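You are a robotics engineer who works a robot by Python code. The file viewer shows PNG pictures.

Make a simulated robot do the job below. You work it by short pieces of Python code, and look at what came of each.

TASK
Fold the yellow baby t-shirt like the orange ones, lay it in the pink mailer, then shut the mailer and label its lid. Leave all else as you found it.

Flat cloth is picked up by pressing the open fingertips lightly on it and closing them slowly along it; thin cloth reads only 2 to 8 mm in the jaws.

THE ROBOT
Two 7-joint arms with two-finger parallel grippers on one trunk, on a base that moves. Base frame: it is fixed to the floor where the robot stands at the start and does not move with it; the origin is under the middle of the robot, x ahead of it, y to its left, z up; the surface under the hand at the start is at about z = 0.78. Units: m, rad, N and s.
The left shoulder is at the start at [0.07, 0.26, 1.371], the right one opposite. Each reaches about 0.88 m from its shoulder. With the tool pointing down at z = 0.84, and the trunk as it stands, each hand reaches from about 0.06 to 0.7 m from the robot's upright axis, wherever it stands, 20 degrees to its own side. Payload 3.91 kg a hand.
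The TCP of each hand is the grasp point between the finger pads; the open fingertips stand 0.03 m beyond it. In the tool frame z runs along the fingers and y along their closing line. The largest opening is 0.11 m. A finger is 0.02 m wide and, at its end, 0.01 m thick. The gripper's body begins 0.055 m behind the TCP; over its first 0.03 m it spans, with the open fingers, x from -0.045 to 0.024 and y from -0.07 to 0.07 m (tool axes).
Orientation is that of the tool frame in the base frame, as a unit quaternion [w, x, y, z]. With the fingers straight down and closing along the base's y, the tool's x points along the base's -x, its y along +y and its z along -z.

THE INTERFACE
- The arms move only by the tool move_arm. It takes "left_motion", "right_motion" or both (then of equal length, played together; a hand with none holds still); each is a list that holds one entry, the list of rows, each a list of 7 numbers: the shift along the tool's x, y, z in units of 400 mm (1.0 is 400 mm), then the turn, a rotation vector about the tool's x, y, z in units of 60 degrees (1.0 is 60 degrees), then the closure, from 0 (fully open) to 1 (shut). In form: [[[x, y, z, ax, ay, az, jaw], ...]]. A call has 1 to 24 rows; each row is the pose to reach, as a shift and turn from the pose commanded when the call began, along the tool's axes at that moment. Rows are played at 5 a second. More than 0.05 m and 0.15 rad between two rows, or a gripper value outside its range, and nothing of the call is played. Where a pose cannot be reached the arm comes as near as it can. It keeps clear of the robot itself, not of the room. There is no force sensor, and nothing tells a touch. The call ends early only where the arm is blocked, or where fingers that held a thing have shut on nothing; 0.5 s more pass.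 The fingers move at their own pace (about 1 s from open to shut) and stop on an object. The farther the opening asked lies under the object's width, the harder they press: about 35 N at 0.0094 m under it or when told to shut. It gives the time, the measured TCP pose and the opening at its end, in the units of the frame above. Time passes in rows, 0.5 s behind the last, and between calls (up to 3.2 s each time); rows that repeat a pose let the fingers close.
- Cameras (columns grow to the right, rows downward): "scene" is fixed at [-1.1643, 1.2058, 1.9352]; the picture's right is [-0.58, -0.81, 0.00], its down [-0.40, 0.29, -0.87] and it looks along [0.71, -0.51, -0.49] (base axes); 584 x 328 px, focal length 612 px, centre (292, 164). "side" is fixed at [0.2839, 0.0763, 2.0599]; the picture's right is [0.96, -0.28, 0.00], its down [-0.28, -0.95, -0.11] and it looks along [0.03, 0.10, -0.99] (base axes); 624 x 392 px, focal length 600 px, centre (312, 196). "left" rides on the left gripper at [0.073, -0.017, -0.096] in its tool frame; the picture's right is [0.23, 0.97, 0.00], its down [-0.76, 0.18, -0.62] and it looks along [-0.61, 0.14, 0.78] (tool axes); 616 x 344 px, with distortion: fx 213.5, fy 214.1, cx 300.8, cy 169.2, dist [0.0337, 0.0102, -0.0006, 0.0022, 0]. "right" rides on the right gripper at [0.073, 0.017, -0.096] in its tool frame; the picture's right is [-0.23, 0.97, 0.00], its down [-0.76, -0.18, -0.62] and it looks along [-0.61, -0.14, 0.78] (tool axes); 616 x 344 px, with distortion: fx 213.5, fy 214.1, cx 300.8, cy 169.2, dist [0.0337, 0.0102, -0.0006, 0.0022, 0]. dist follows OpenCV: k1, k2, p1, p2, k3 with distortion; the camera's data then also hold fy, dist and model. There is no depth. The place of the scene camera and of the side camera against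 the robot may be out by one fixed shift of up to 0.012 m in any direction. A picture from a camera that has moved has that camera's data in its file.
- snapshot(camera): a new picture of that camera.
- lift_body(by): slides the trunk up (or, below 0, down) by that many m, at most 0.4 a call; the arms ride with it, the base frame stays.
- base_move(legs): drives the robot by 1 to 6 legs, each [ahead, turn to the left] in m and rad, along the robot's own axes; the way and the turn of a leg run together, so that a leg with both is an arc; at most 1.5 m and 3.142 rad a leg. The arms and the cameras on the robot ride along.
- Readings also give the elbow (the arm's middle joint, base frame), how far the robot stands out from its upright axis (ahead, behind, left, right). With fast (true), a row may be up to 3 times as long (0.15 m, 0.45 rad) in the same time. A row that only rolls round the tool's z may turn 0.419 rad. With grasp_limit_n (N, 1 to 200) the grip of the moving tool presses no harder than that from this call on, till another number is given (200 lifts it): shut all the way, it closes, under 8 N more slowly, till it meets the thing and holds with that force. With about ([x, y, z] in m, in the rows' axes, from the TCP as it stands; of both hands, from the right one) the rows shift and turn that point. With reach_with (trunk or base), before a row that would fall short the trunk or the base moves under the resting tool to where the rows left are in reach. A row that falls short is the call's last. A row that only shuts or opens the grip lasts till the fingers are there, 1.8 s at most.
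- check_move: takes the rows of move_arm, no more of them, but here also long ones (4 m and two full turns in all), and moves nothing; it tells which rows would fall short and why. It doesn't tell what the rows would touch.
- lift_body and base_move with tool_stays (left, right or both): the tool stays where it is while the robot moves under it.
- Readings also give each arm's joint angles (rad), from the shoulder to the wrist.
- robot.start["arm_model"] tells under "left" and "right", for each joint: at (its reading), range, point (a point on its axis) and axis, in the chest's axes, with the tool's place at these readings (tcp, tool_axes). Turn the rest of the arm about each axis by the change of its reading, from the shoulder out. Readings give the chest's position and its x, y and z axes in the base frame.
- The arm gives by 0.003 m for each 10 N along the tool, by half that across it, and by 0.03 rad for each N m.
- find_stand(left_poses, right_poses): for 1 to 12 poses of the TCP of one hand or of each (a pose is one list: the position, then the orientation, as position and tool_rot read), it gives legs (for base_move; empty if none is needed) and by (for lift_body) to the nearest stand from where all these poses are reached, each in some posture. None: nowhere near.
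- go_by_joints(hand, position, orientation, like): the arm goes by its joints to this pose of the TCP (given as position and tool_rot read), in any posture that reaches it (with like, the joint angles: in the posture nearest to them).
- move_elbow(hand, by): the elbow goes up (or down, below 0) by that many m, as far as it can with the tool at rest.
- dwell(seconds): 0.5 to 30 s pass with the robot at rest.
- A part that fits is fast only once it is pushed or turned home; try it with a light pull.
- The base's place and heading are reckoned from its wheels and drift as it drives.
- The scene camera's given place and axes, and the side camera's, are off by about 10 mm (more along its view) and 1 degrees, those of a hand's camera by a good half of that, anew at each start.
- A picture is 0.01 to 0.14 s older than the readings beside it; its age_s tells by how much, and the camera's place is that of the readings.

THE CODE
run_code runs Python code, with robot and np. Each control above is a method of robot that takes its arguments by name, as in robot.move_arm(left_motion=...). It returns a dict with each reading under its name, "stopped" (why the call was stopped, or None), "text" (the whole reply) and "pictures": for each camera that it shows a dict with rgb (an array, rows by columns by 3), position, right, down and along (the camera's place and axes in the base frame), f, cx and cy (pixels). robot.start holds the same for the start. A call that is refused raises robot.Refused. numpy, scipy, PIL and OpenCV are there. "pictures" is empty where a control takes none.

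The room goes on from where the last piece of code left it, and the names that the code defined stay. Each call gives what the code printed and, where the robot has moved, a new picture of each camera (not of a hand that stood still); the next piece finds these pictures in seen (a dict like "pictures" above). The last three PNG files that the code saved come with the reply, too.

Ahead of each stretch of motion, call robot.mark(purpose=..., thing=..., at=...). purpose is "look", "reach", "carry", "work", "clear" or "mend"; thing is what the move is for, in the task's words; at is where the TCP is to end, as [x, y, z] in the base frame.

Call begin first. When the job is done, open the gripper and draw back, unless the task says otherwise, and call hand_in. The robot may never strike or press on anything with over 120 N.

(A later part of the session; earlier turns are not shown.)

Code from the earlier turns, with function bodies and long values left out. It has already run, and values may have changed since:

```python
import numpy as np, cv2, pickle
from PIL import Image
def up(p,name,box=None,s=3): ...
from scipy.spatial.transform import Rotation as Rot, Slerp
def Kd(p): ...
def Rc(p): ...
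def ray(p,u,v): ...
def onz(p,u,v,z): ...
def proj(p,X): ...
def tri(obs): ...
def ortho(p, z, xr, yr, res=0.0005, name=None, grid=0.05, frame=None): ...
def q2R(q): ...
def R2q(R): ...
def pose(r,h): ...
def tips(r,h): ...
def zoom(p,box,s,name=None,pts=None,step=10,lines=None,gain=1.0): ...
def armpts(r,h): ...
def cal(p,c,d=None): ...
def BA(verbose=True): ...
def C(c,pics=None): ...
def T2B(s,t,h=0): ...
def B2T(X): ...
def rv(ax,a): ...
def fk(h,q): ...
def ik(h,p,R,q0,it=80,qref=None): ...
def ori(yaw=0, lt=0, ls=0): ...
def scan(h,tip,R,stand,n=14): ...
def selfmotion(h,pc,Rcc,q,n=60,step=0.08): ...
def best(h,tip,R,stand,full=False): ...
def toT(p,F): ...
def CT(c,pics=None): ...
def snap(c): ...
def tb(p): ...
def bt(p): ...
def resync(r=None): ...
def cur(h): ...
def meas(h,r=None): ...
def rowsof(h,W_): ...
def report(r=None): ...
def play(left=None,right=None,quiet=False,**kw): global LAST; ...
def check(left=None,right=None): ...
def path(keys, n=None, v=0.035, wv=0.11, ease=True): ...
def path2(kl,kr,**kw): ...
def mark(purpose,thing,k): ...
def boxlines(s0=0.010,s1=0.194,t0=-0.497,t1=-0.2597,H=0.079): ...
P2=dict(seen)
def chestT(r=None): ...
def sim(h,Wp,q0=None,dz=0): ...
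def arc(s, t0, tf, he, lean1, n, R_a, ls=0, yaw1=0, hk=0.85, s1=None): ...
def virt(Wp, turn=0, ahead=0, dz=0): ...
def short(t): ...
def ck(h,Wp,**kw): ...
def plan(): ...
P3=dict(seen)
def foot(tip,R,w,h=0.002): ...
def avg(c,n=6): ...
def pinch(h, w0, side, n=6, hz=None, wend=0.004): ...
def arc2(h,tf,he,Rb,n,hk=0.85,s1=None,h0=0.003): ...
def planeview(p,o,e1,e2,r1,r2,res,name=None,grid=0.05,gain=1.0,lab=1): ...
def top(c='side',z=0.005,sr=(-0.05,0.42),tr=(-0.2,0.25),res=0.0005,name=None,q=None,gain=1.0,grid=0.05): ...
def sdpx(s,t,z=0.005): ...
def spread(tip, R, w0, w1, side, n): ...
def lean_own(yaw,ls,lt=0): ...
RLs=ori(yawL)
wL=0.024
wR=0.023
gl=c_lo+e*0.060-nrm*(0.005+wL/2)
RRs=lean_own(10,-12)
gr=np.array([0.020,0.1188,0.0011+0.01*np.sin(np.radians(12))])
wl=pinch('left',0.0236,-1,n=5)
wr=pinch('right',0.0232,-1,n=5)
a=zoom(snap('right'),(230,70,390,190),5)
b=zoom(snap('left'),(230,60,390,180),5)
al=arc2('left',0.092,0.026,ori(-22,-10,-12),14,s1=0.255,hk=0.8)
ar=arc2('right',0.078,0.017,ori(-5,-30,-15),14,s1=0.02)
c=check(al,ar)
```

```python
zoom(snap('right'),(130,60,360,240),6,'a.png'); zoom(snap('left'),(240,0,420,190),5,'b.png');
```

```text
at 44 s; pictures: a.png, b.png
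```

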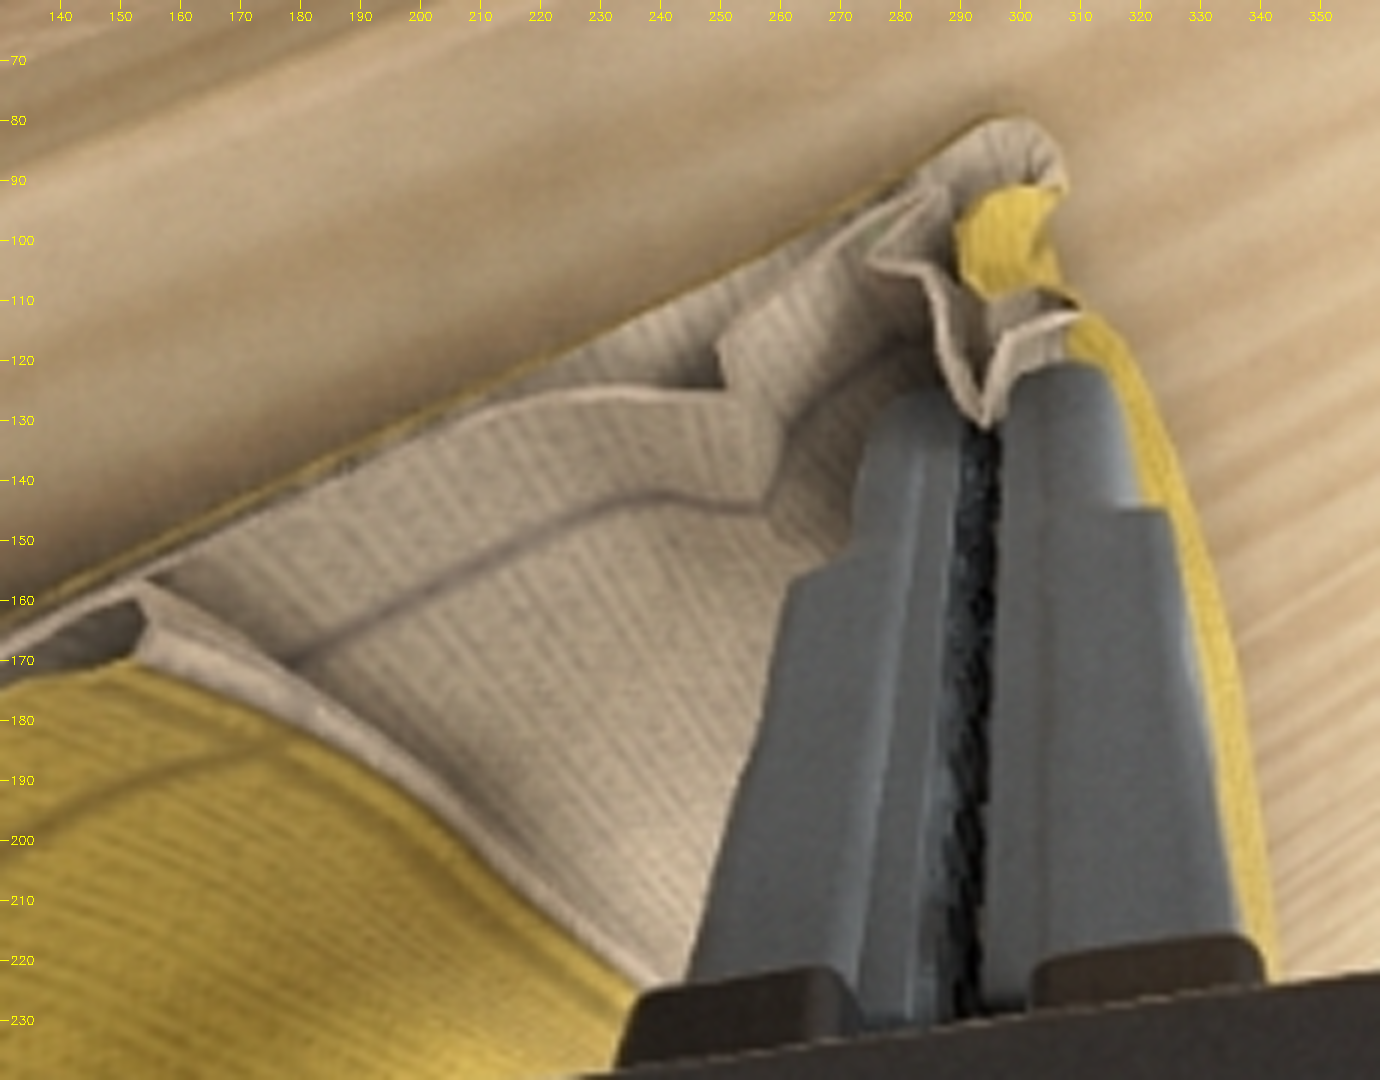

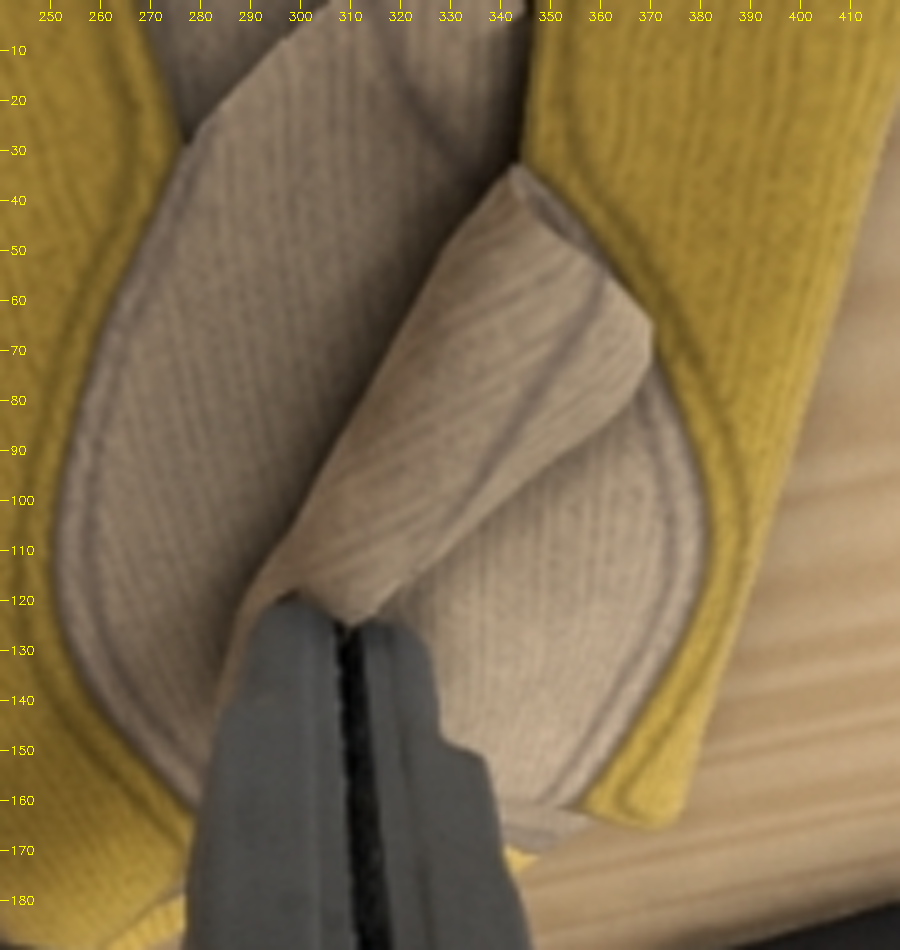

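```python
RL=cur('left')[1]; RR=cur('right')[1]
kl=path([cur('left'),((0.252,-0.002,0.02),ori(-24,-6,-10),0.0)],n=3); kr=path([cur('right'),((0.018,0.036,0.013),RR,0.0)],n=3)
mark('work','yellow baby t-shirt',kl[-1]); play(kl,kr,quiet=True)
RL=cur('left')[1]
kl=[((0.252,-0.003,0.02),RL,0.016),((0.251,-0.006,0.021),RL,0.018),((0.251,-0.007,0.034),ori(-26,-4,-7),0.018),((0.256,0.012,0.05),ori(-28,-2,-3),0.018)]
kr=[((0.018,0.033,0.014),RR,0.016),((0.017,0.028,0.016),ori(-4,-26,-15),0.018),((0.016,0.024,0.028),ori(-3,-19,-13),0.018),((0.015,0.035,0.043),ori(-2,-12,-11),0.018)]
c=check(kl,kr); print(c)
if all(t.startswith('every') for _,t in c):
    mark('clear','yellow baby t-shirt',(np.array(kl[-1][0]),kl[-1][1])); play(kl,kr)
Image.fromarray(np.hstack([top(q=avg('scene',3),z=0.008,res=0.0007),top(q=snap('left'),z=0.008,res=0.0007),top(q=snap('right'),z=0.006,res=0.0007)])).save('a.png')
```

```text
[('left', 'every row is in reach'), ('right', 'every row is in reach')]
left tip [0.2557 0.0133 0.051 ] err [-0.3  1.3  1. ] rot 0.3 w 0.018 elbow [0.15 0.2  0.44] q [ 1.25 -0.11 -1.88  1.03 -1.18 -0.2   2.22]
right tip [0.015  0.0381 0.0439] err [0.  3.1 0.9] rot 0.1 w 0.0184 elbow [-0.16 -0.28  0.19] q [ 0.04  0.12 -1.09  1.98  0.13 -1.62  1.02]
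t 47.6 chest h 0.566 stopped None
at 48 s; pictures: scene, right, left, side, a.png
```

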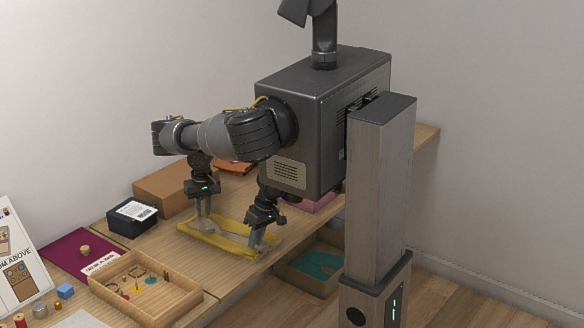

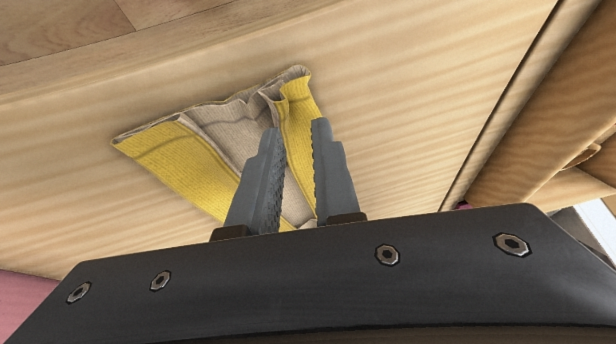

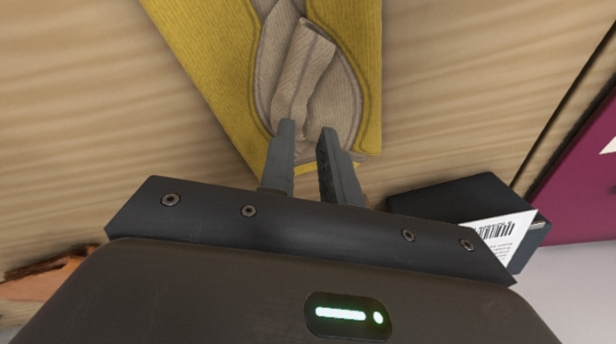

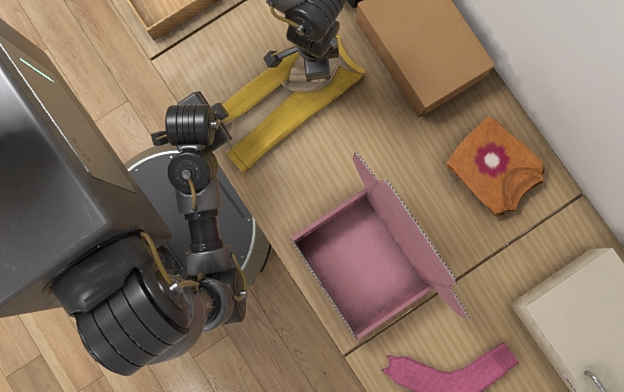

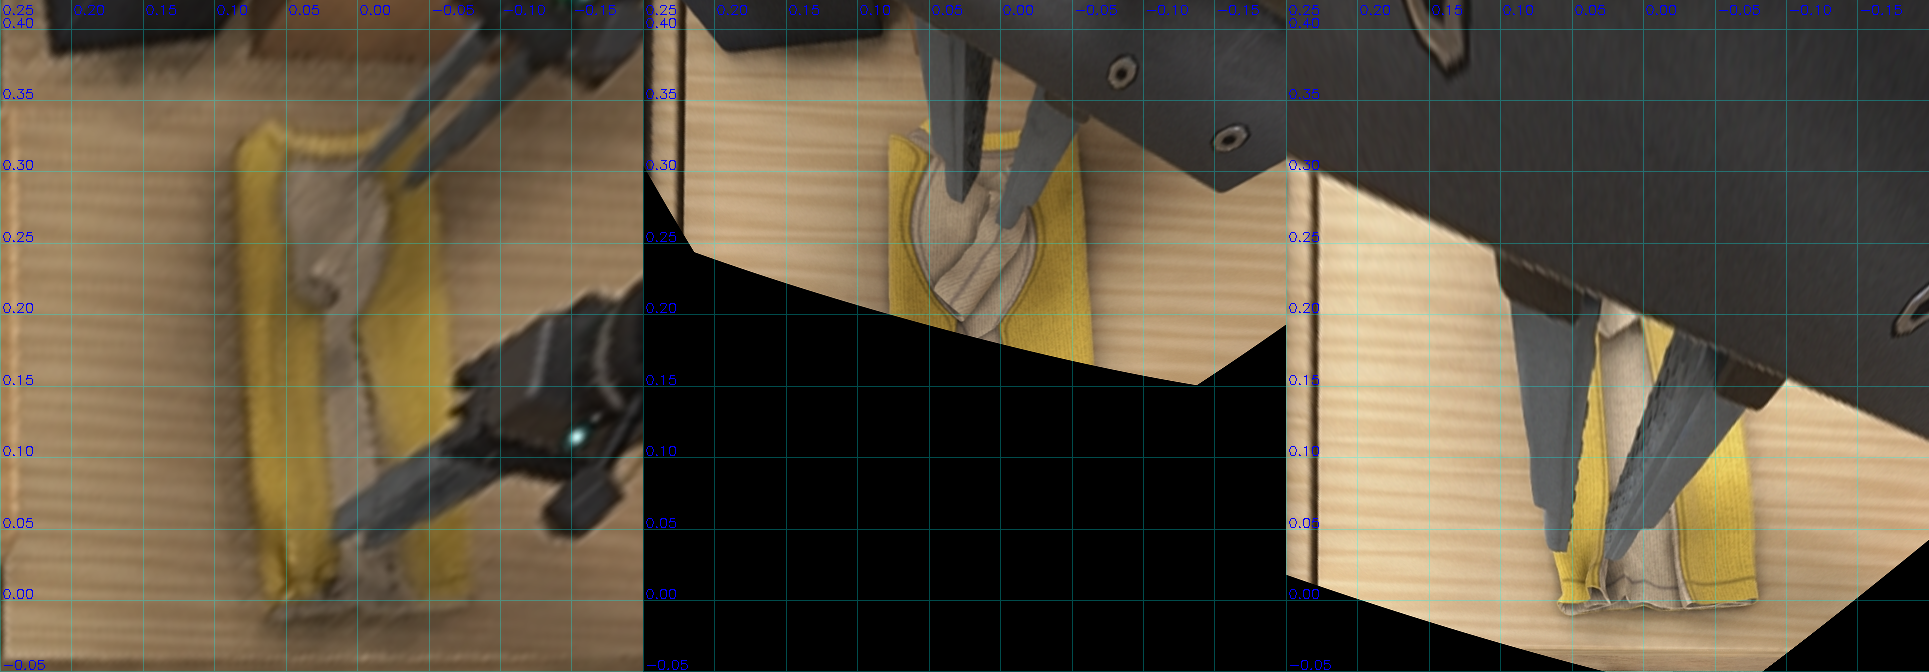

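```python
ql=avg('left',2); qr=avg('right',2)
zoom(qr,(180,50,350,190),7,'b.png')
Image.fromarray(np.hstack([top(q=ql,z=0.015,sr=(0.17,0.35),tr=(-0.07,0.1),res=0.0002,grid=0.02),top(q=qr,z=0.008,sr=(-0.03,0.15),tr=(-0.09,0.08),res=0.0002,grid=0.02)])).save('a.png')
```

```text
at 48 s; pictures: b.png, a.png
```

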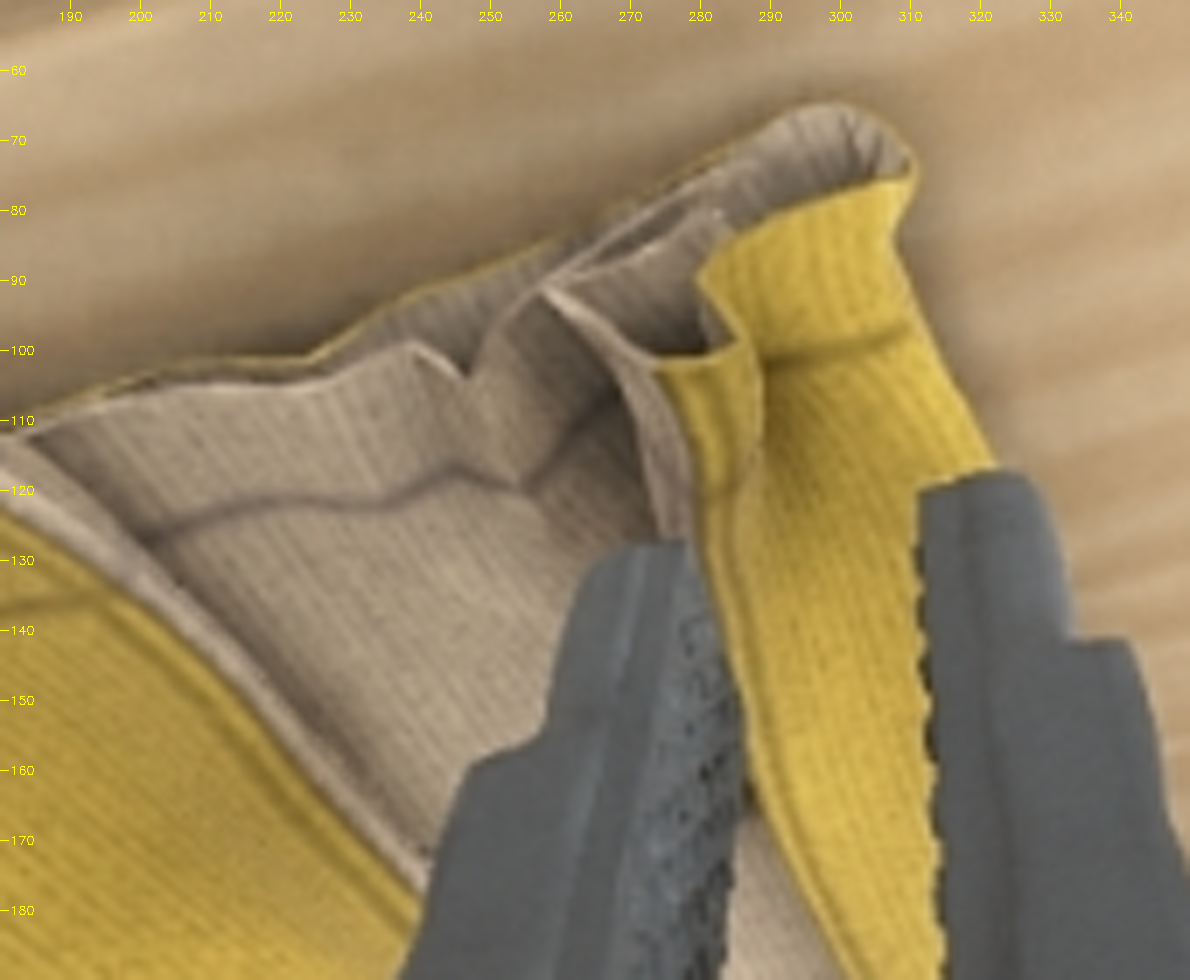

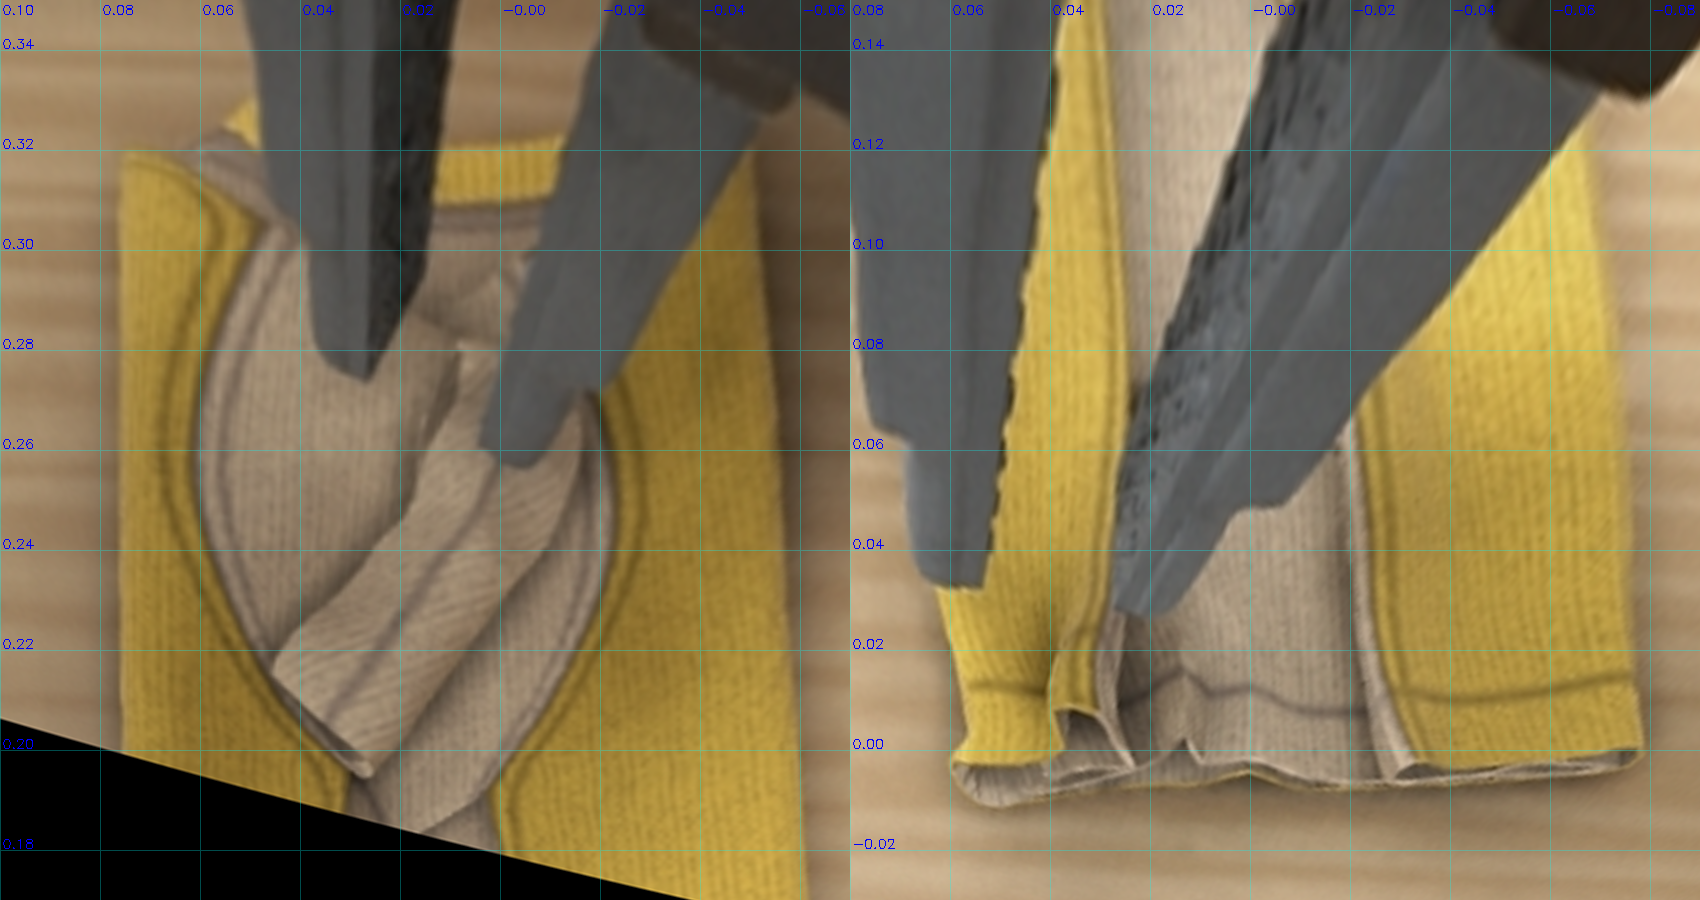

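```python
def spread(tip,R,w0,w1,side,n,lead=0.6):
    ws=np.linspace(w0,w1,n+1)[1:]; dw=(w1-w0)/n
    return [(np.array(tip)-R[:,1]*side*(w-w0)/2,R,min(w1,w+lead*dw)) for w in ws]
Rl_=Rot.from_rotvec(ori(-30)[:,0]*np.radians(1.2)).as_matrix()@ori(-30); print('y axis',Rl_[:,1])
pl_=np.array([0.257,0.044,0.0073])
Rr_=ori(0,1.5,-5); pr_=np.array([0.011,0.051,0.0054]); print(Rr_[:,1])
wl=[(p,R,0.0) for p,R,w in path([cur('left'),((0.257,0.04,0.042),Rl_,0),(pl_,Rl_,0)],n=5)]+spread(pl_,Rl_,0.0,0.085,+1,8)
wr=[(p,R,0.0) for p,R,w in path([cur('right'),((0.012,0.05,0.033),ori(0,-2,-7),0),(pr_,Rr_,0)],n=5)]+spread(pr_,Rr_,0.0,0.046,+1,8)
wl+=[(wl[-1][0]+[0,0,d],Rl_,0.085) for d in(0.012,0.03)]; wr+=[(wr[-1][0]+[0,0,d],Rr_,0.046) for d in(0.012,0.03)]
c=check(wl,wr); print(c)
if all(t.startswith('every') for _,t in c):
    mark('work','yellow baby t-shirt',wl[-3]); play(wl,wr)
    Image.fromarray(np.hstack([top(q=avg('scene',3),z=0.008,res=0.0007),top(q=snap('left'),z=0.008,res=0.0007),top(q=snap('right'),z=0.006,res=0.0007)])).save('a.png')
```

```text
y axis [ 0.49989034  0.86583547 -0.02094242]
[ 0.00228147  0.99965732 -0.02607734]
[('left', 'every row is in reach'), ('right', 'every row is in reach')]
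left tip [0.235  0.0082 0.0388] err [-0.7  1.   0.6] rot 0.2 w 0.0844 elbow [0.14 0.21 0.43] q [ 1.21 -0.09 -1.83  1.04 -1.18 -0.18  2.15]
right tip [0.0107 0.0304 0.0363] err [-0.2  2.4  0.3] rot 0.2 w 0.0468 elbow [-0.13 -0.24  0.19] q [ 0.12  0.02 -1.13  1.85  0.11 -1.87  1.05]
t 51.7 chest h 0.566 stopped None
at 52 s; pictures: scene, right, left, side, a.png
```

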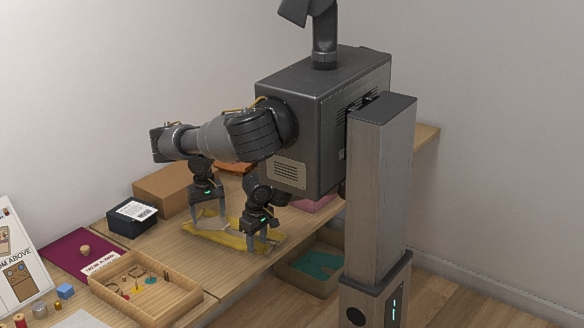

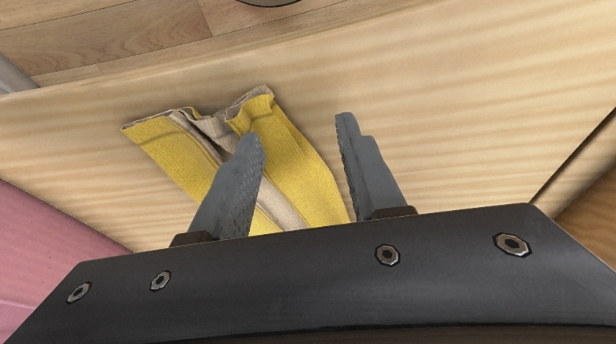

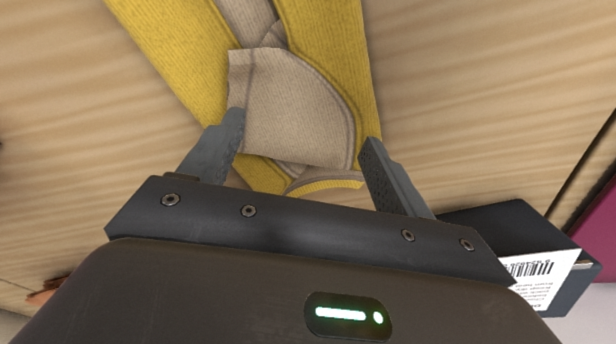

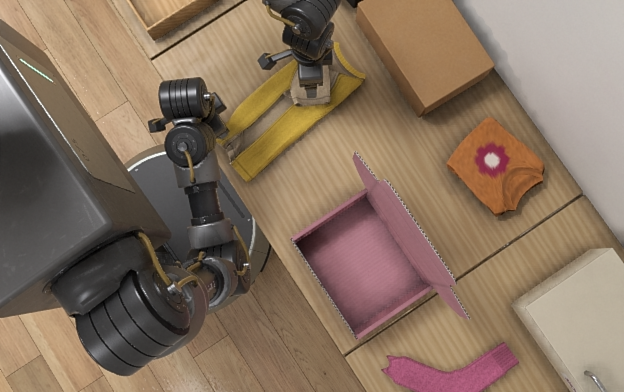

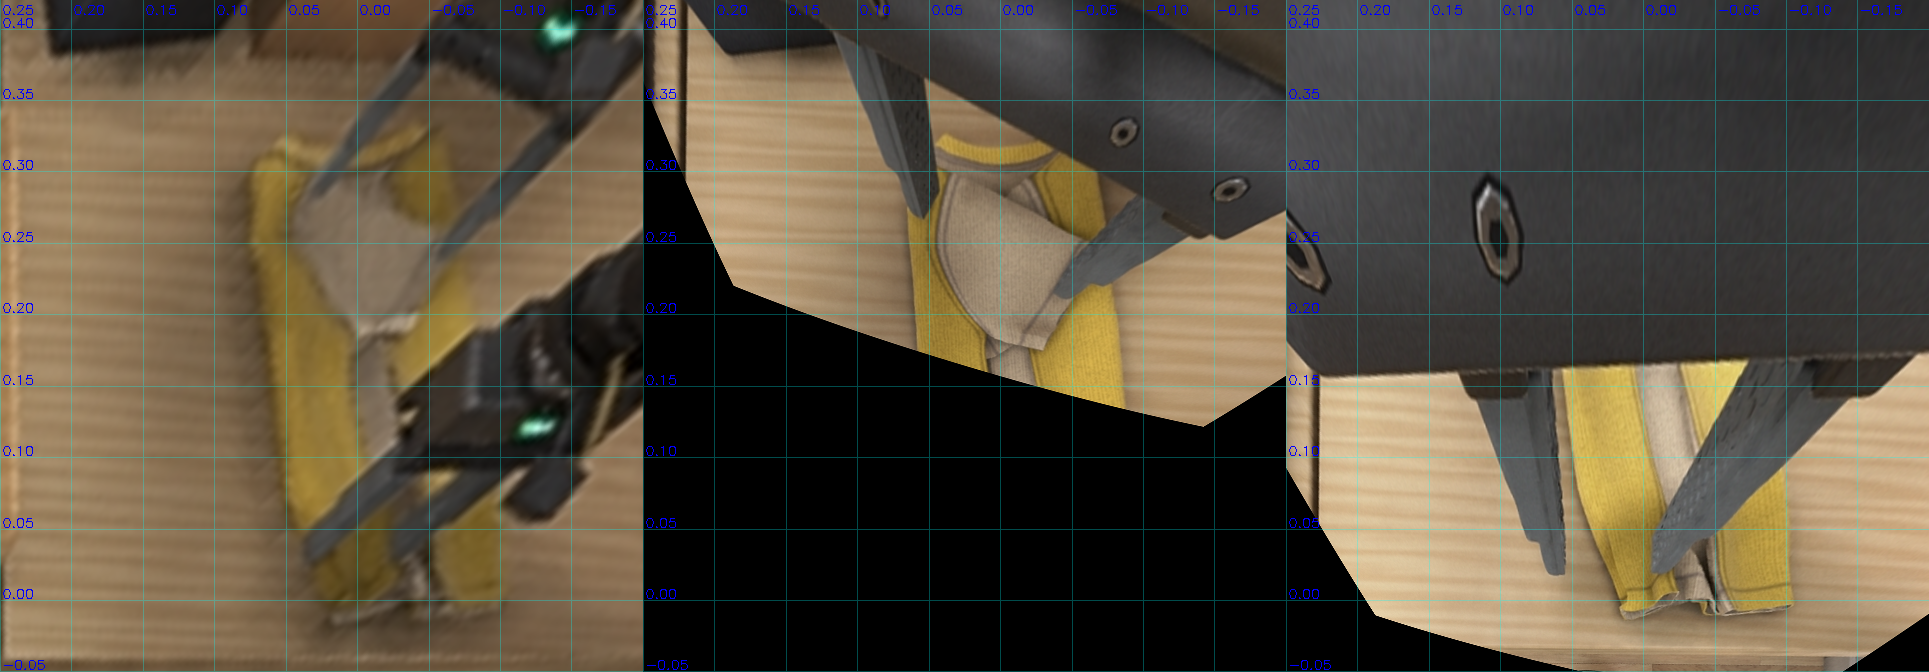

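```python
qr=avg('right',2)
top(q=avg('side',3),z=0.006,sr=(-0.04,0.36),tr=(-0.14,0.12),res=0.0004,grid=0.02,name='a.png')
zoom(qr,(110,70,370,240),6,'b.png')
top(q=qr,z=0.006,sr=(-0.03,0.16),tr=(-0.12,0.08),res=0.0002,grid=0.02,name='c.png');
```

```text
at 52 s; pictures: a.png, b.png, c.png
```

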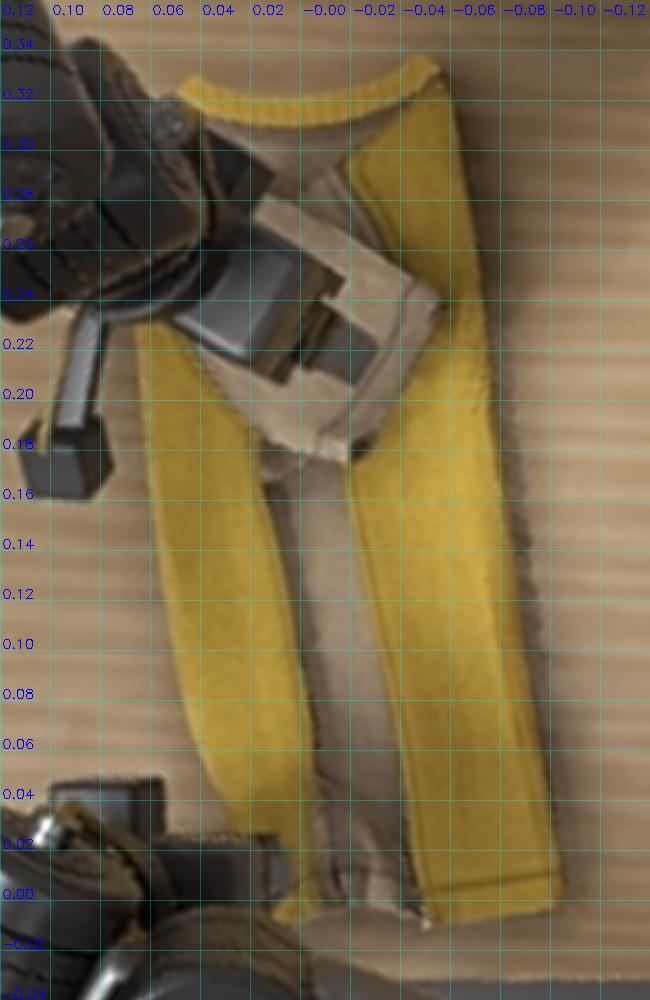

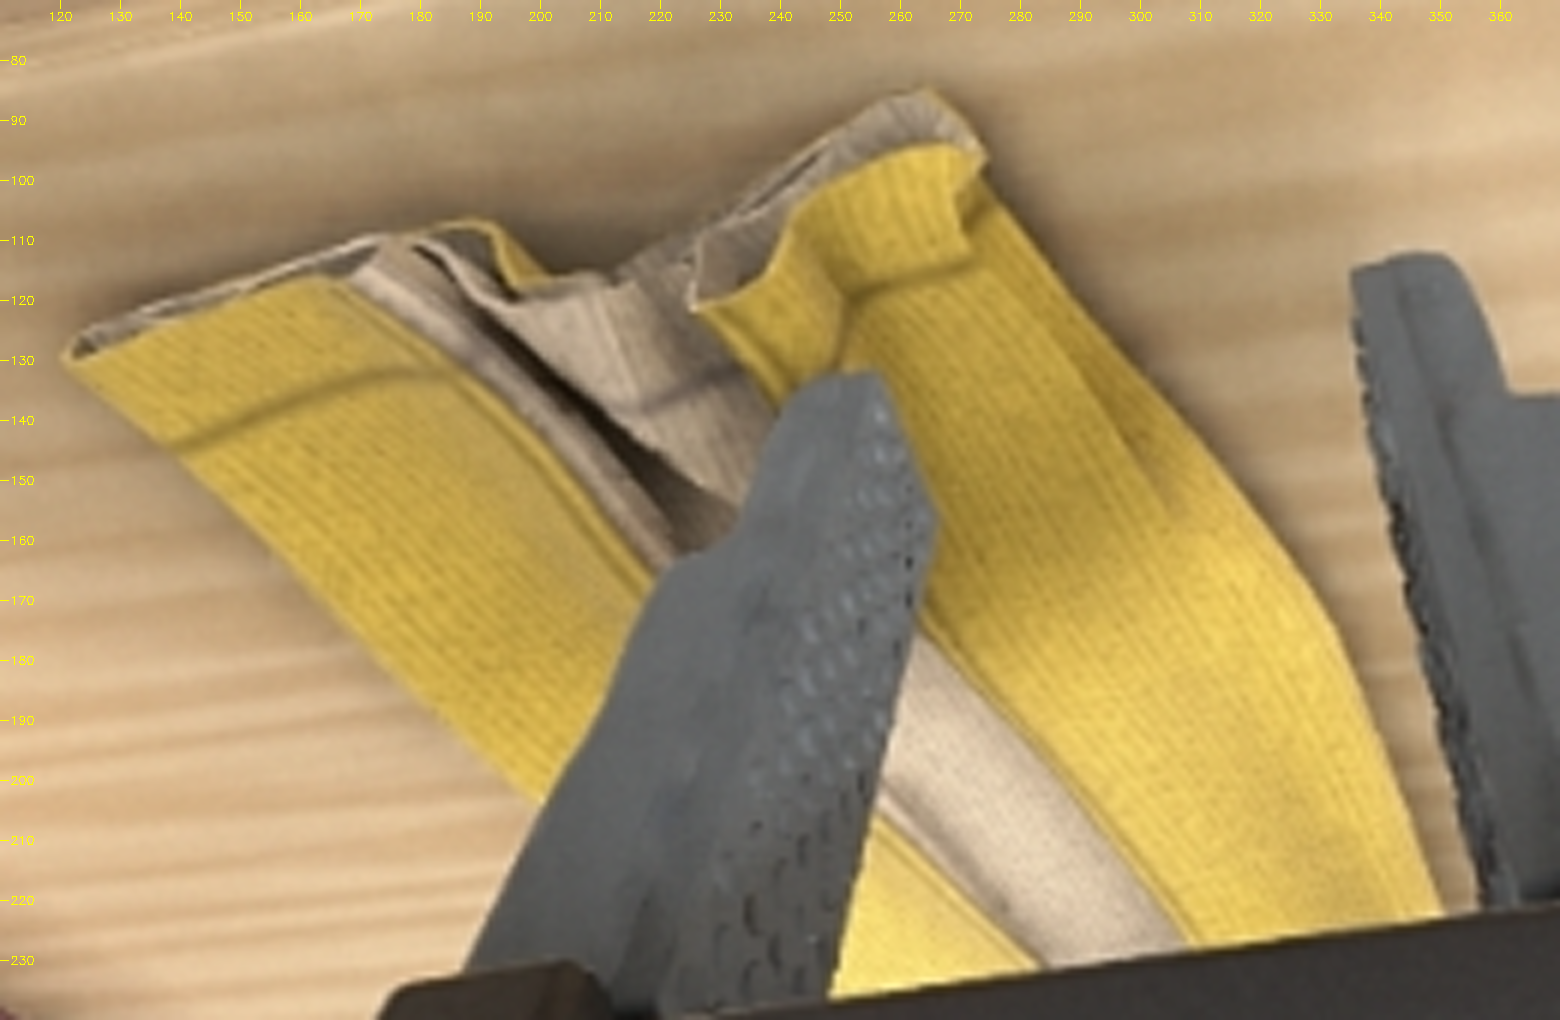

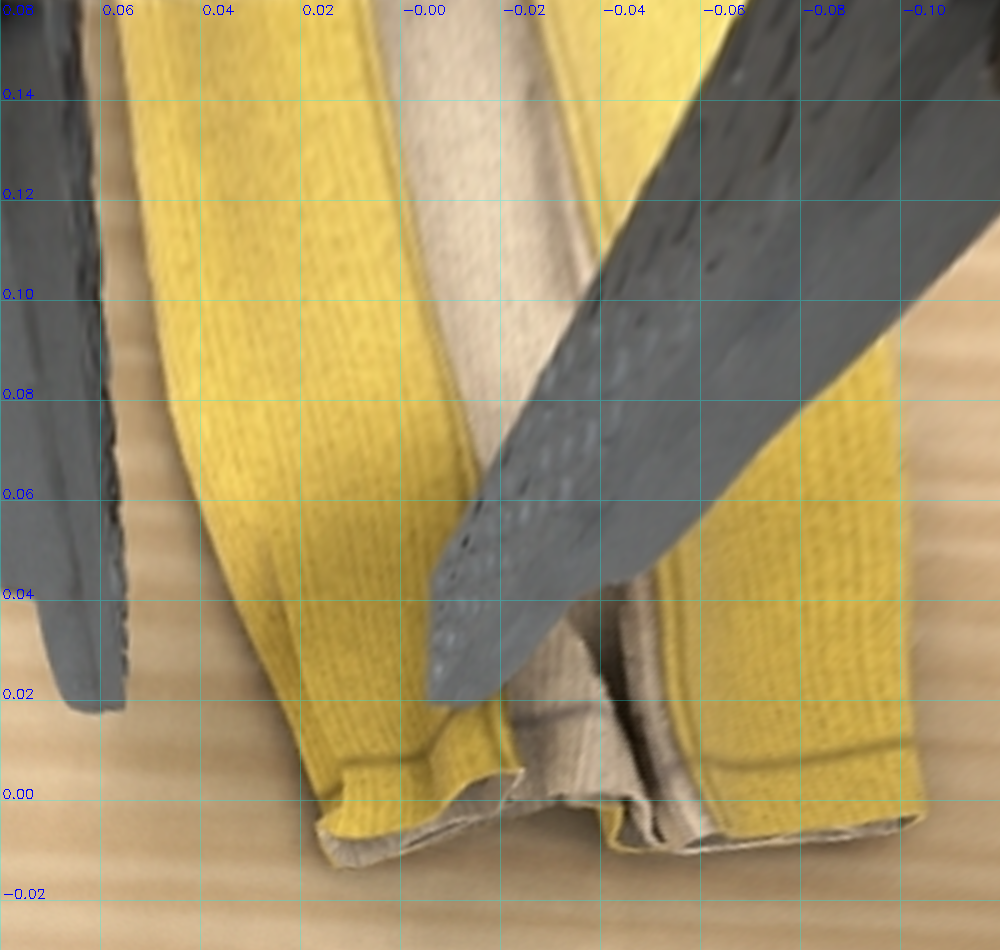

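```python
qs=avg('side',8); sc2=CT('scene',P2)
X,e=tri([(qs,491.8,160.2),(sc2,236,159.8)]); print('flower',X,e)
X2,e=tri([(qs,446.5,164),(sc2,244.7,171.5)]); print('corner',X2,e)
X3,e=tri([(qs,489,117),(sc2,213.5,163)]); print('corner',X3,e)
a=np.radians(-78)
e1=np.array([np.sin(a),-np.cos(a),0]); e2=np.array([np.cos(a),np.sin(a),0])
planeview(qs,(X[0],X[1],X[2]),e1,e2,(-0.11,0.11),(-0.09,0.14),0.00022,'a.png',grid=0.02,gain=1.3)
zoom(CT('left',P3),(20,215,130,290),10,'b.png',gain=1.5);
```

```text
flower [ 0.44901903 -0.35066223  0.03399924] [array([ 0.2, -0.6]), array([0.3, 0.1])]
corner [ 0.36600554 -0.30621675  0.02994852] [array([-0.1,  0.1]), array([-0.1, -0. ])]
corner [ 0.49470796 -0.27318826  0.03923637] [array([ 0.2, -0.4]), array([0.2, 0.1])]
at 52 s; pictures: a.png, b.png
```

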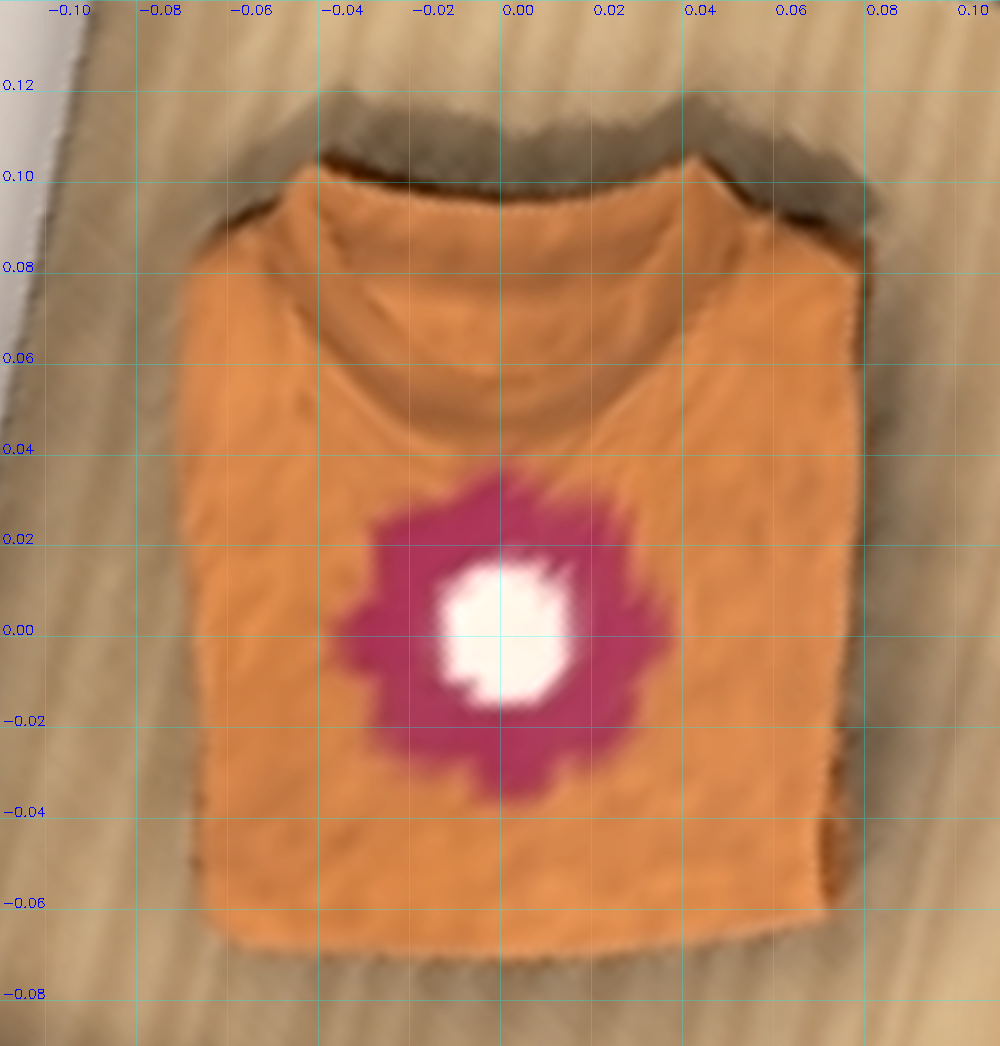

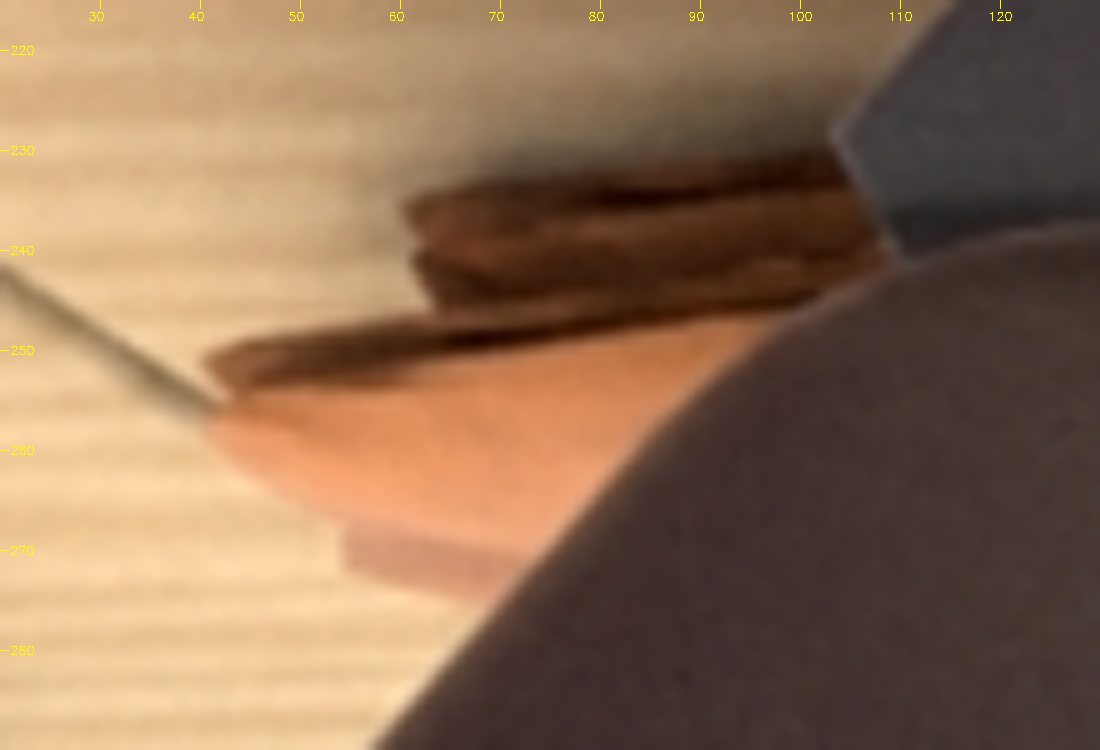

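```python
o=np.array([0.366,-0.306,0]); e1=np.array([0.022,-0.146,0]); e1/=np.linalg.norm(e1)
ims=[planeview(q,o,e1,(0,0,1),(-0.03,0.2),(-0.01,0.06),0.00015,grid=0.02,gain=g) for q,g in((CT('left',P3),1.8),(avg('left',4),1.6),(sc2,1.6),(qs,1.6))]
Image.fromarray(np.vstack(ims)).save('a.png')
```

```text
at 52 s; pictures: a.png
```

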